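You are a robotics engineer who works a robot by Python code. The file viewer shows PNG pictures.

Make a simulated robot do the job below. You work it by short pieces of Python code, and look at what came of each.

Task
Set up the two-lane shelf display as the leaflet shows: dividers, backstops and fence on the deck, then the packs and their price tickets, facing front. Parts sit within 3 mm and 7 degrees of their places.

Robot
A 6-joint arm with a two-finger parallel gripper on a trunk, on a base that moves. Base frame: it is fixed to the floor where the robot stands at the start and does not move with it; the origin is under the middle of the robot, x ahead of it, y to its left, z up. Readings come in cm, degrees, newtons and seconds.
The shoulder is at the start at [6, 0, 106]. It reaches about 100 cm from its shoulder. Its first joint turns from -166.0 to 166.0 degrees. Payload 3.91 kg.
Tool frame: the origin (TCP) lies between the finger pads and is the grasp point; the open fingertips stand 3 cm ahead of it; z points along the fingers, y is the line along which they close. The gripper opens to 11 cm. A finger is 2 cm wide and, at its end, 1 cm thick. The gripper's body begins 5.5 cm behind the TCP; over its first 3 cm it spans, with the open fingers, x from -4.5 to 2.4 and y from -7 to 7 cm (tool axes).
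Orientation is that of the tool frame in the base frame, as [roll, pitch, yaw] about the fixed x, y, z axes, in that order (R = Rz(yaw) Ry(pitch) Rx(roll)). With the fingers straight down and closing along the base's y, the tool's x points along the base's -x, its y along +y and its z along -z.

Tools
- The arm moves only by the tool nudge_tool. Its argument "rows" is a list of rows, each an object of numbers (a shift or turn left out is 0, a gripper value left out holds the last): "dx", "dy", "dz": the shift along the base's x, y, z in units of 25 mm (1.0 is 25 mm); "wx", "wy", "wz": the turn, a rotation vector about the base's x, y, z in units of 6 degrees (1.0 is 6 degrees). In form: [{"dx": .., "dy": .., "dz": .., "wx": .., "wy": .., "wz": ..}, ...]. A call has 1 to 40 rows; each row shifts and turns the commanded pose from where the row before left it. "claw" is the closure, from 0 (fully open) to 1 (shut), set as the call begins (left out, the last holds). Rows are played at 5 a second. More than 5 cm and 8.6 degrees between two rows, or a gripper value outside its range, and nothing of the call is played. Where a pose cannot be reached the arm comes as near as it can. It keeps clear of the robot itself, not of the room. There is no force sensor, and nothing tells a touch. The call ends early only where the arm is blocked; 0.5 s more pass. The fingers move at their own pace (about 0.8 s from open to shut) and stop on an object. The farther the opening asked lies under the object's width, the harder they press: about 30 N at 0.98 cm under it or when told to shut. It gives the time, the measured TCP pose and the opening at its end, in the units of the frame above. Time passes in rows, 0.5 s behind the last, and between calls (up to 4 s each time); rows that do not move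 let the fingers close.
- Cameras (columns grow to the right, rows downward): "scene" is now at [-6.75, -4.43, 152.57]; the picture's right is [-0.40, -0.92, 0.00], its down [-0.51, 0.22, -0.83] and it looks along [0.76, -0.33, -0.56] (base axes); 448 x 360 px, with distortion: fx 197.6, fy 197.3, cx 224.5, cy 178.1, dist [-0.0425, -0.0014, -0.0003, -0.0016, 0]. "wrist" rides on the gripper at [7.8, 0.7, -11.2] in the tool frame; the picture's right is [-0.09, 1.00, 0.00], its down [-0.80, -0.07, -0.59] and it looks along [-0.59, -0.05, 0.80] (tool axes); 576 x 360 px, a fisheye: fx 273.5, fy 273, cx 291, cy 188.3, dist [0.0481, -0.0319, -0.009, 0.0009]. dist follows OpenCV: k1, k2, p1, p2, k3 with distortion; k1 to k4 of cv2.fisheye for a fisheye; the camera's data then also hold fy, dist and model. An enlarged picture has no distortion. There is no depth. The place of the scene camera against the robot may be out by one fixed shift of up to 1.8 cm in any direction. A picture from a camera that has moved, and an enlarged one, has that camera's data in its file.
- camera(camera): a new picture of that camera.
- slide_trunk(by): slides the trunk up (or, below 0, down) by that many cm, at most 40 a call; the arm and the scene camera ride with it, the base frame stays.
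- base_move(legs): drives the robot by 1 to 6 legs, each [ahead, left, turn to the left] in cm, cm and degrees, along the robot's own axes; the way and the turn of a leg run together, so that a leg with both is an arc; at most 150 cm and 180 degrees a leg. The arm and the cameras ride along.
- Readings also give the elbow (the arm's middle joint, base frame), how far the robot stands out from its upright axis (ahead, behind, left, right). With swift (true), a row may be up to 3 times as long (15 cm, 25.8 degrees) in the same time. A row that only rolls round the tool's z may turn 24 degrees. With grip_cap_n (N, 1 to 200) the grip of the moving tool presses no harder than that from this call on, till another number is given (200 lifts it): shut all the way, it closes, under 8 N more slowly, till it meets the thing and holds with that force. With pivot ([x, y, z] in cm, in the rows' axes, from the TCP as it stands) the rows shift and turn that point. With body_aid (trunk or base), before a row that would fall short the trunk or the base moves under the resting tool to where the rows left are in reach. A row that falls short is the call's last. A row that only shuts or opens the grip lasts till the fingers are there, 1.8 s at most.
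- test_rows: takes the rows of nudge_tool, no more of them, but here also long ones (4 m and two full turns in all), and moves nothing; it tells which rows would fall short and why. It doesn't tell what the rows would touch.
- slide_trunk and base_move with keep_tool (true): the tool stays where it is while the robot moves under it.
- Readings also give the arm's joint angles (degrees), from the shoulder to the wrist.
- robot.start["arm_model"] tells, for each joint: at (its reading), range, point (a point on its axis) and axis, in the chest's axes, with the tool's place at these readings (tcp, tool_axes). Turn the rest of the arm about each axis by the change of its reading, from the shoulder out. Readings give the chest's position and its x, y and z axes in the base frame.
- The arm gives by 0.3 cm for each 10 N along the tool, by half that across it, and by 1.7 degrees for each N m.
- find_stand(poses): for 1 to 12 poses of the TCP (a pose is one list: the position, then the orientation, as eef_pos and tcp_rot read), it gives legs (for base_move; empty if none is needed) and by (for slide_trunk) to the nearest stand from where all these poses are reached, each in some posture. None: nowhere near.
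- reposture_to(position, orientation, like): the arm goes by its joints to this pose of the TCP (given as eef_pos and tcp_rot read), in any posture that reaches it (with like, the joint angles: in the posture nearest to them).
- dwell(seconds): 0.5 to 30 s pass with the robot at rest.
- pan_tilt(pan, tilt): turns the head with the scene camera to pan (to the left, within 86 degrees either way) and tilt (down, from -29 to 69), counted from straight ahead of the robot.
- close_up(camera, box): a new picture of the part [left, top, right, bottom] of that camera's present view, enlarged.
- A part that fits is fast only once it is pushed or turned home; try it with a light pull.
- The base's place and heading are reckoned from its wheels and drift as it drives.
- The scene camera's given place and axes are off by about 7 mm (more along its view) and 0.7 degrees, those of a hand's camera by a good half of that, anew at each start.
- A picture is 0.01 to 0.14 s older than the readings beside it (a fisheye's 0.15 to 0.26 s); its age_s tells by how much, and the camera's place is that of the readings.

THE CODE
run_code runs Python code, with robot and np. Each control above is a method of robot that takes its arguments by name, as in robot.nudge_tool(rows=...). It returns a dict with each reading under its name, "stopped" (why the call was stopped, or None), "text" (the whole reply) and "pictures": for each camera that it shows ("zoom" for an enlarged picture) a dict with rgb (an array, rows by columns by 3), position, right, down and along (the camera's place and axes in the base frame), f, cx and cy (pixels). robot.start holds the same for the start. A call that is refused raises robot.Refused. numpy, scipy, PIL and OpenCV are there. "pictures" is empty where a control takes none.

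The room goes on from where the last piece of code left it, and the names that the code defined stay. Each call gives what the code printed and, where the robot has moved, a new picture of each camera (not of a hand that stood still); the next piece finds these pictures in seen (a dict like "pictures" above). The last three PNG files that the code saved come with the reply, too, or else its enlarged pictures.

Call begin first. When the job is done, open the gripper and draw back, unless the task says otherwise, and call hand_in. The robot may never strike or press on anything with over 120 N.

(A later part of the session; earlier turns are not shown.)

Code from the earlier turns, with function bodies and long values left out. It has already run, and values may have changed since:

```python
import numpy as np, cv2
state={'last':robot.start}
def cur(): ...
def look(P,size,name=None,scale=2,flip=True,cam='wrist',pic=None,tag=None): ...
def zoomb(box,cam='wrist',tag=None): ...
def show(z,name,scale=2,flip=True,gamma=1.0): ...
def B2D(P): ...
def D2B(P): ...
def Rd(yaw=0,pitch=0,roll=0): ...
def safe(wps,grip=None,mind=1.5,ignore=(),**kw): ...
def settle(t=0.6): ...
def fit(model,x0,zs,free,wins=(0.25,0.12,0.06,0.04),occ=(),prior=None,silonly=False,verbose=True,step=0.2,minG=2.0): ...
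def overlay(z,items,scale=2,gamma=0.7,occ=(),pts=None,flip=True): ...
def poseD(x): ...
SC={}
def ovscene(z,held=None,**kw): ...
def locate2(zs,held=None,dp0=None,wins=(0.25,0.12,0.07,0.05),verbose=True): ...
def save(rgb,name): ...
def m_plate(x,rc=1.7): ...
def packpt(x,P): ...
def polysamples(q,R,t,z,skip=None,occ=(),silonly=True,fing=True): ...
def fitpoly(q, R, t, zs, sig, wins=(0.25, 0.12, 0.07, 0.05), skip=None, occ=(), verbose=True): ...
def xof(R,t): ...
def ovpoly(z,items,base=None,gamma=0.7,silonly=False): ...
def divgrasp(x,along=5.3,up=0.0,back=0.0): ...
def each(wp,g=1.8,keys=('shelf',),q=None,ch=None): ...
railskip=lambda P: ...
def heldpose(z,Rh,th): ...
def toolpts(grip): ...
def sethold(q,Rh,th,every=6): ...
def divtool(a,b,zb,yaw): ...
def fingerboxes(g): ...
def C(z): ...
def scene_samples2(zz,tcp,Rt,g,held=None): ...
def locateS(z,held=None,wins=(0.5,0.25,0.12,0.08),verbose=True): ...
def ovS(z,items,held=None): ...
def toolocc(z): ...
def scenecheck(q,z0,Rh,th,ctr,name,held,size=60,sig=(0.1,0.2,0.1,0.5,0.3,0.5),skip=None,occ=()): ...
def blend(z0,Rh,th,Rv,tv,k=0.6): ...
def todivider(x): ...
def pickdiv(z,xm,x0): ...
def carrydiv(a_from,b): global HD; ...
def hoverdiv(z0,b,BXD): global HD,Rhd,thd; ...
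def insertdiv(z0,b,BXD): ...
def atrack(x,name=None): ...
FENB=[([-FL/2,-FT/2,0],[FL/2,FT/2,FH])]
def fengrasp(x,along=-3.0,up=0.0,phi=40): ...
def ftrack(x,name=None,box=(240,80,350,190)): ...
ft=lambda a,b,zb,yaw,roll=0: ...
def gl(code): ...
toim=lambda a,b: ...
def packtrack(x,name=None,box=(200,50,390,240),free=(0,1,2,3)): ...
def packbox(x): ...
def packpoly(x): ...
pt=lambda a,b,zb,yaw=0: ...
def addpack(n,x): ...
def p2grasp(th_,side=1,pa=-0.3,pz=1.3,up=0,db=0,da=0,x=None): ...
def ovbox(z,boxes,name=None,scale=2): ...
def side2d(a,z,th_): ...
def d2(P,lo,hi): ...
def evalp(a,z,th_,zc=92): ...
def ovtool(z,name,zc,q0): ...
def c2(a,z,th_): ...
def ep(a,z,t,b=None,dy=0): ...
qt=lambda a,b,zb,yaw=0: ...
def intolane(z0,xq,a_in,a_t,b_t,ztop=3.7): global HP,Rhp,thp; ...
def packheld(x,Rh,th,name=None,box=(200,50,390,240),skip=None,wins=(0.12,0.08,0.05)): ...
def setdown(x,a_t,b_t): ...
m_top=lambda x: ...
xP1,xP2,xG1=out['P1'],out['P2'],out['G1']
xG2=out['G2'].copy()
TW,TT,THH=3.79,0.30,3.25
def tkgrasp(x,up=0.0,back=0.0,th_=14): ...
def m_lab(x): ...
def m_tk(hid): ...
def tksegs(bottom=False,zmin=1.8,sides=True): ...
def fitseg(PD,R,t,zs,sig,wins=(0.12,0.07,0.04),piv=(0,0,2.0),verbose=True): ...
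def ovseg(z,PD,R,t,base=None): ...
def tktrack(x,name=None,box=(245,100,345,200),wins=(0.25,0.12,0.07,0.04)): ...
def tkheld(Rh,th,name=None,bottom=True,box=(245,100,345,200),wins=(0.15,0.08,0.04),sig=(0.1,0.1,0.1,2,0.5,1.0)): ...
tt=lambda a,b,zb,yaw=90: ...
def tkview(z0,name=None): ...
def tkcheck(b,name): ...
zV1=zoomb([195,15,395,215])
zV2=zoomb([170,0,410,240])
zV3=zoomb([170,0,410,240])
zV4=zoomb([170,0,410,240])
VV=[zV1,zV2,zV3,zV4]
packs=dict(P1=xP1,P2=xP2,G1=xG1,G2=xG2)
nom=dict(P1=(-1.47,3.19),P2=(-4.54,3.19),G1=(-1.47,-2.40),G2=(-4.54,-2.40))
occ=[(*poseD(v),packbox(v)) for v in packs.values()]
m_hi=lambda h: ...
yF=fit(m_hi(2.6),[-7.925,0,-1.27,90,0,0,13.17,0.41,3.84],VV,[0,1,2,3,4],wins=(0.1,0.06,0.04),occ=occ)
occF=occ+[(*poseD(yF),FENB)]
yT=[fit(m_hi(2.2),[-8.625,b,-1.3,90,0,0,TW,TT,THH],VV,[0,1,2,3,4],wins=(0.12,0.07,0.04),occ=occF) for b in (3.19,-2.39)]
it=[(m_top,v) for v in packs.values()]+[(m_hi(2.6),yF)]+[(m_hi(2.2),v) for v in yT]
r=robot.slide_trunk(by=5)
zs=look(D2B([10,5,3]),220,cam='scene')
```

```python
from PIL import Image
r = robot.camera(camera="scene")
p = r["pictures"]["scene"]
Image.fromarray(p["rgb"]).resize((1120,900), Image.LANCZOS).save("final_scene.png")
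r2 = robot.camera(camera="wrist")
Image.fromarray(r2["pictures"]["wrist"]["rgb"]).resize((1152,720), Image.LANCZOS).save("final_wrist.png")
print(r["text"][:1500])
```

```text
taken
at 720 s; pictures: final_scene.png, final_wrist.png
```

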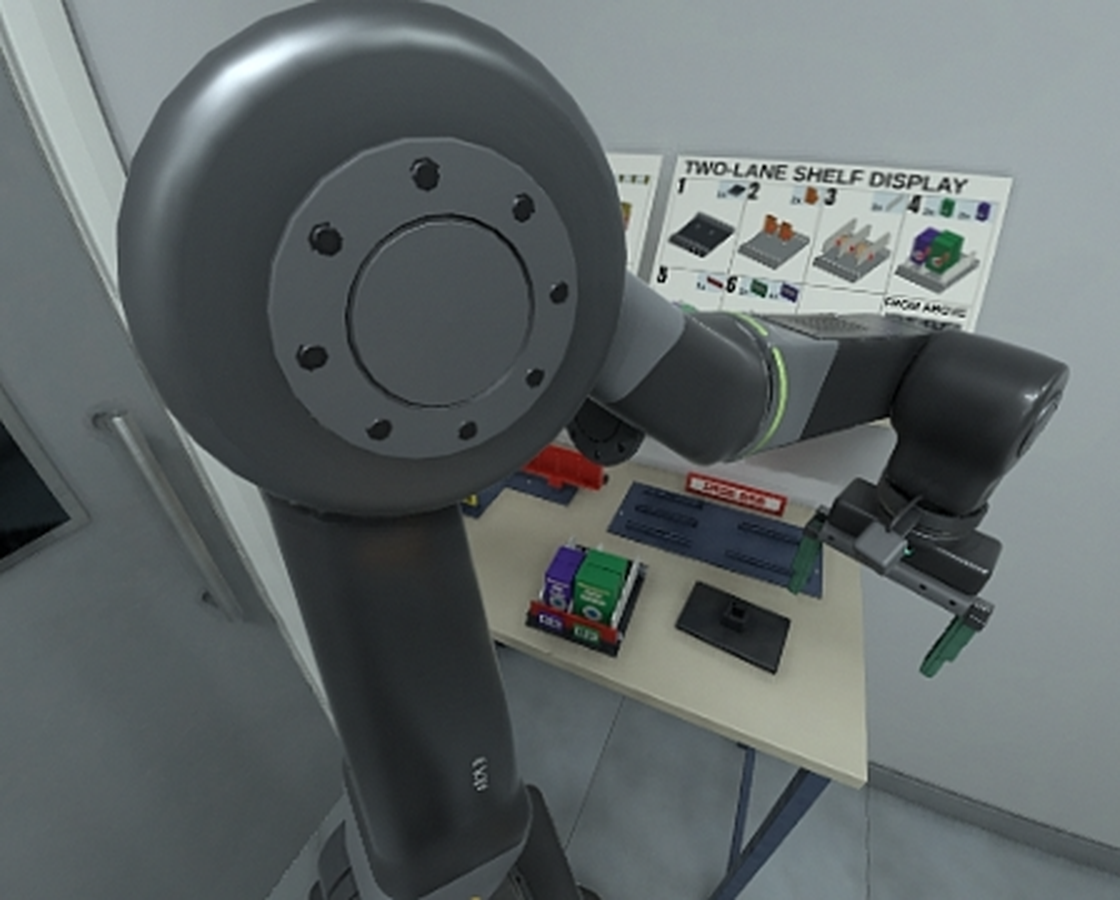

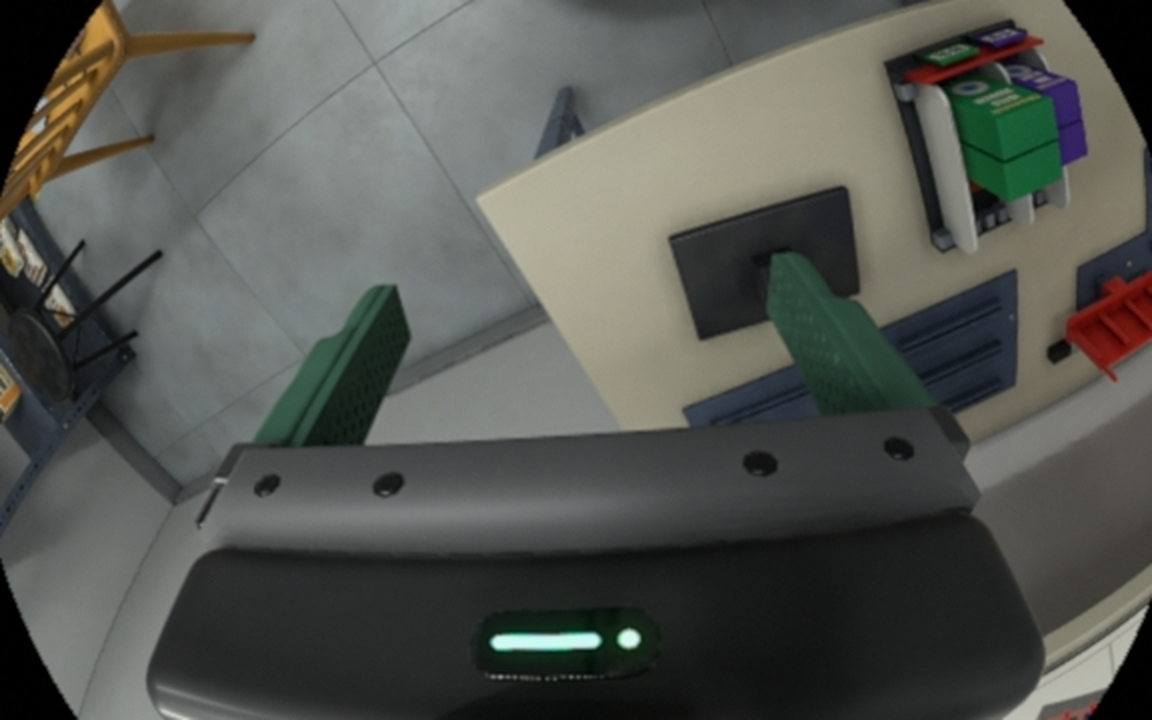

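Request:
hand_in()

```text
Handed in.
```

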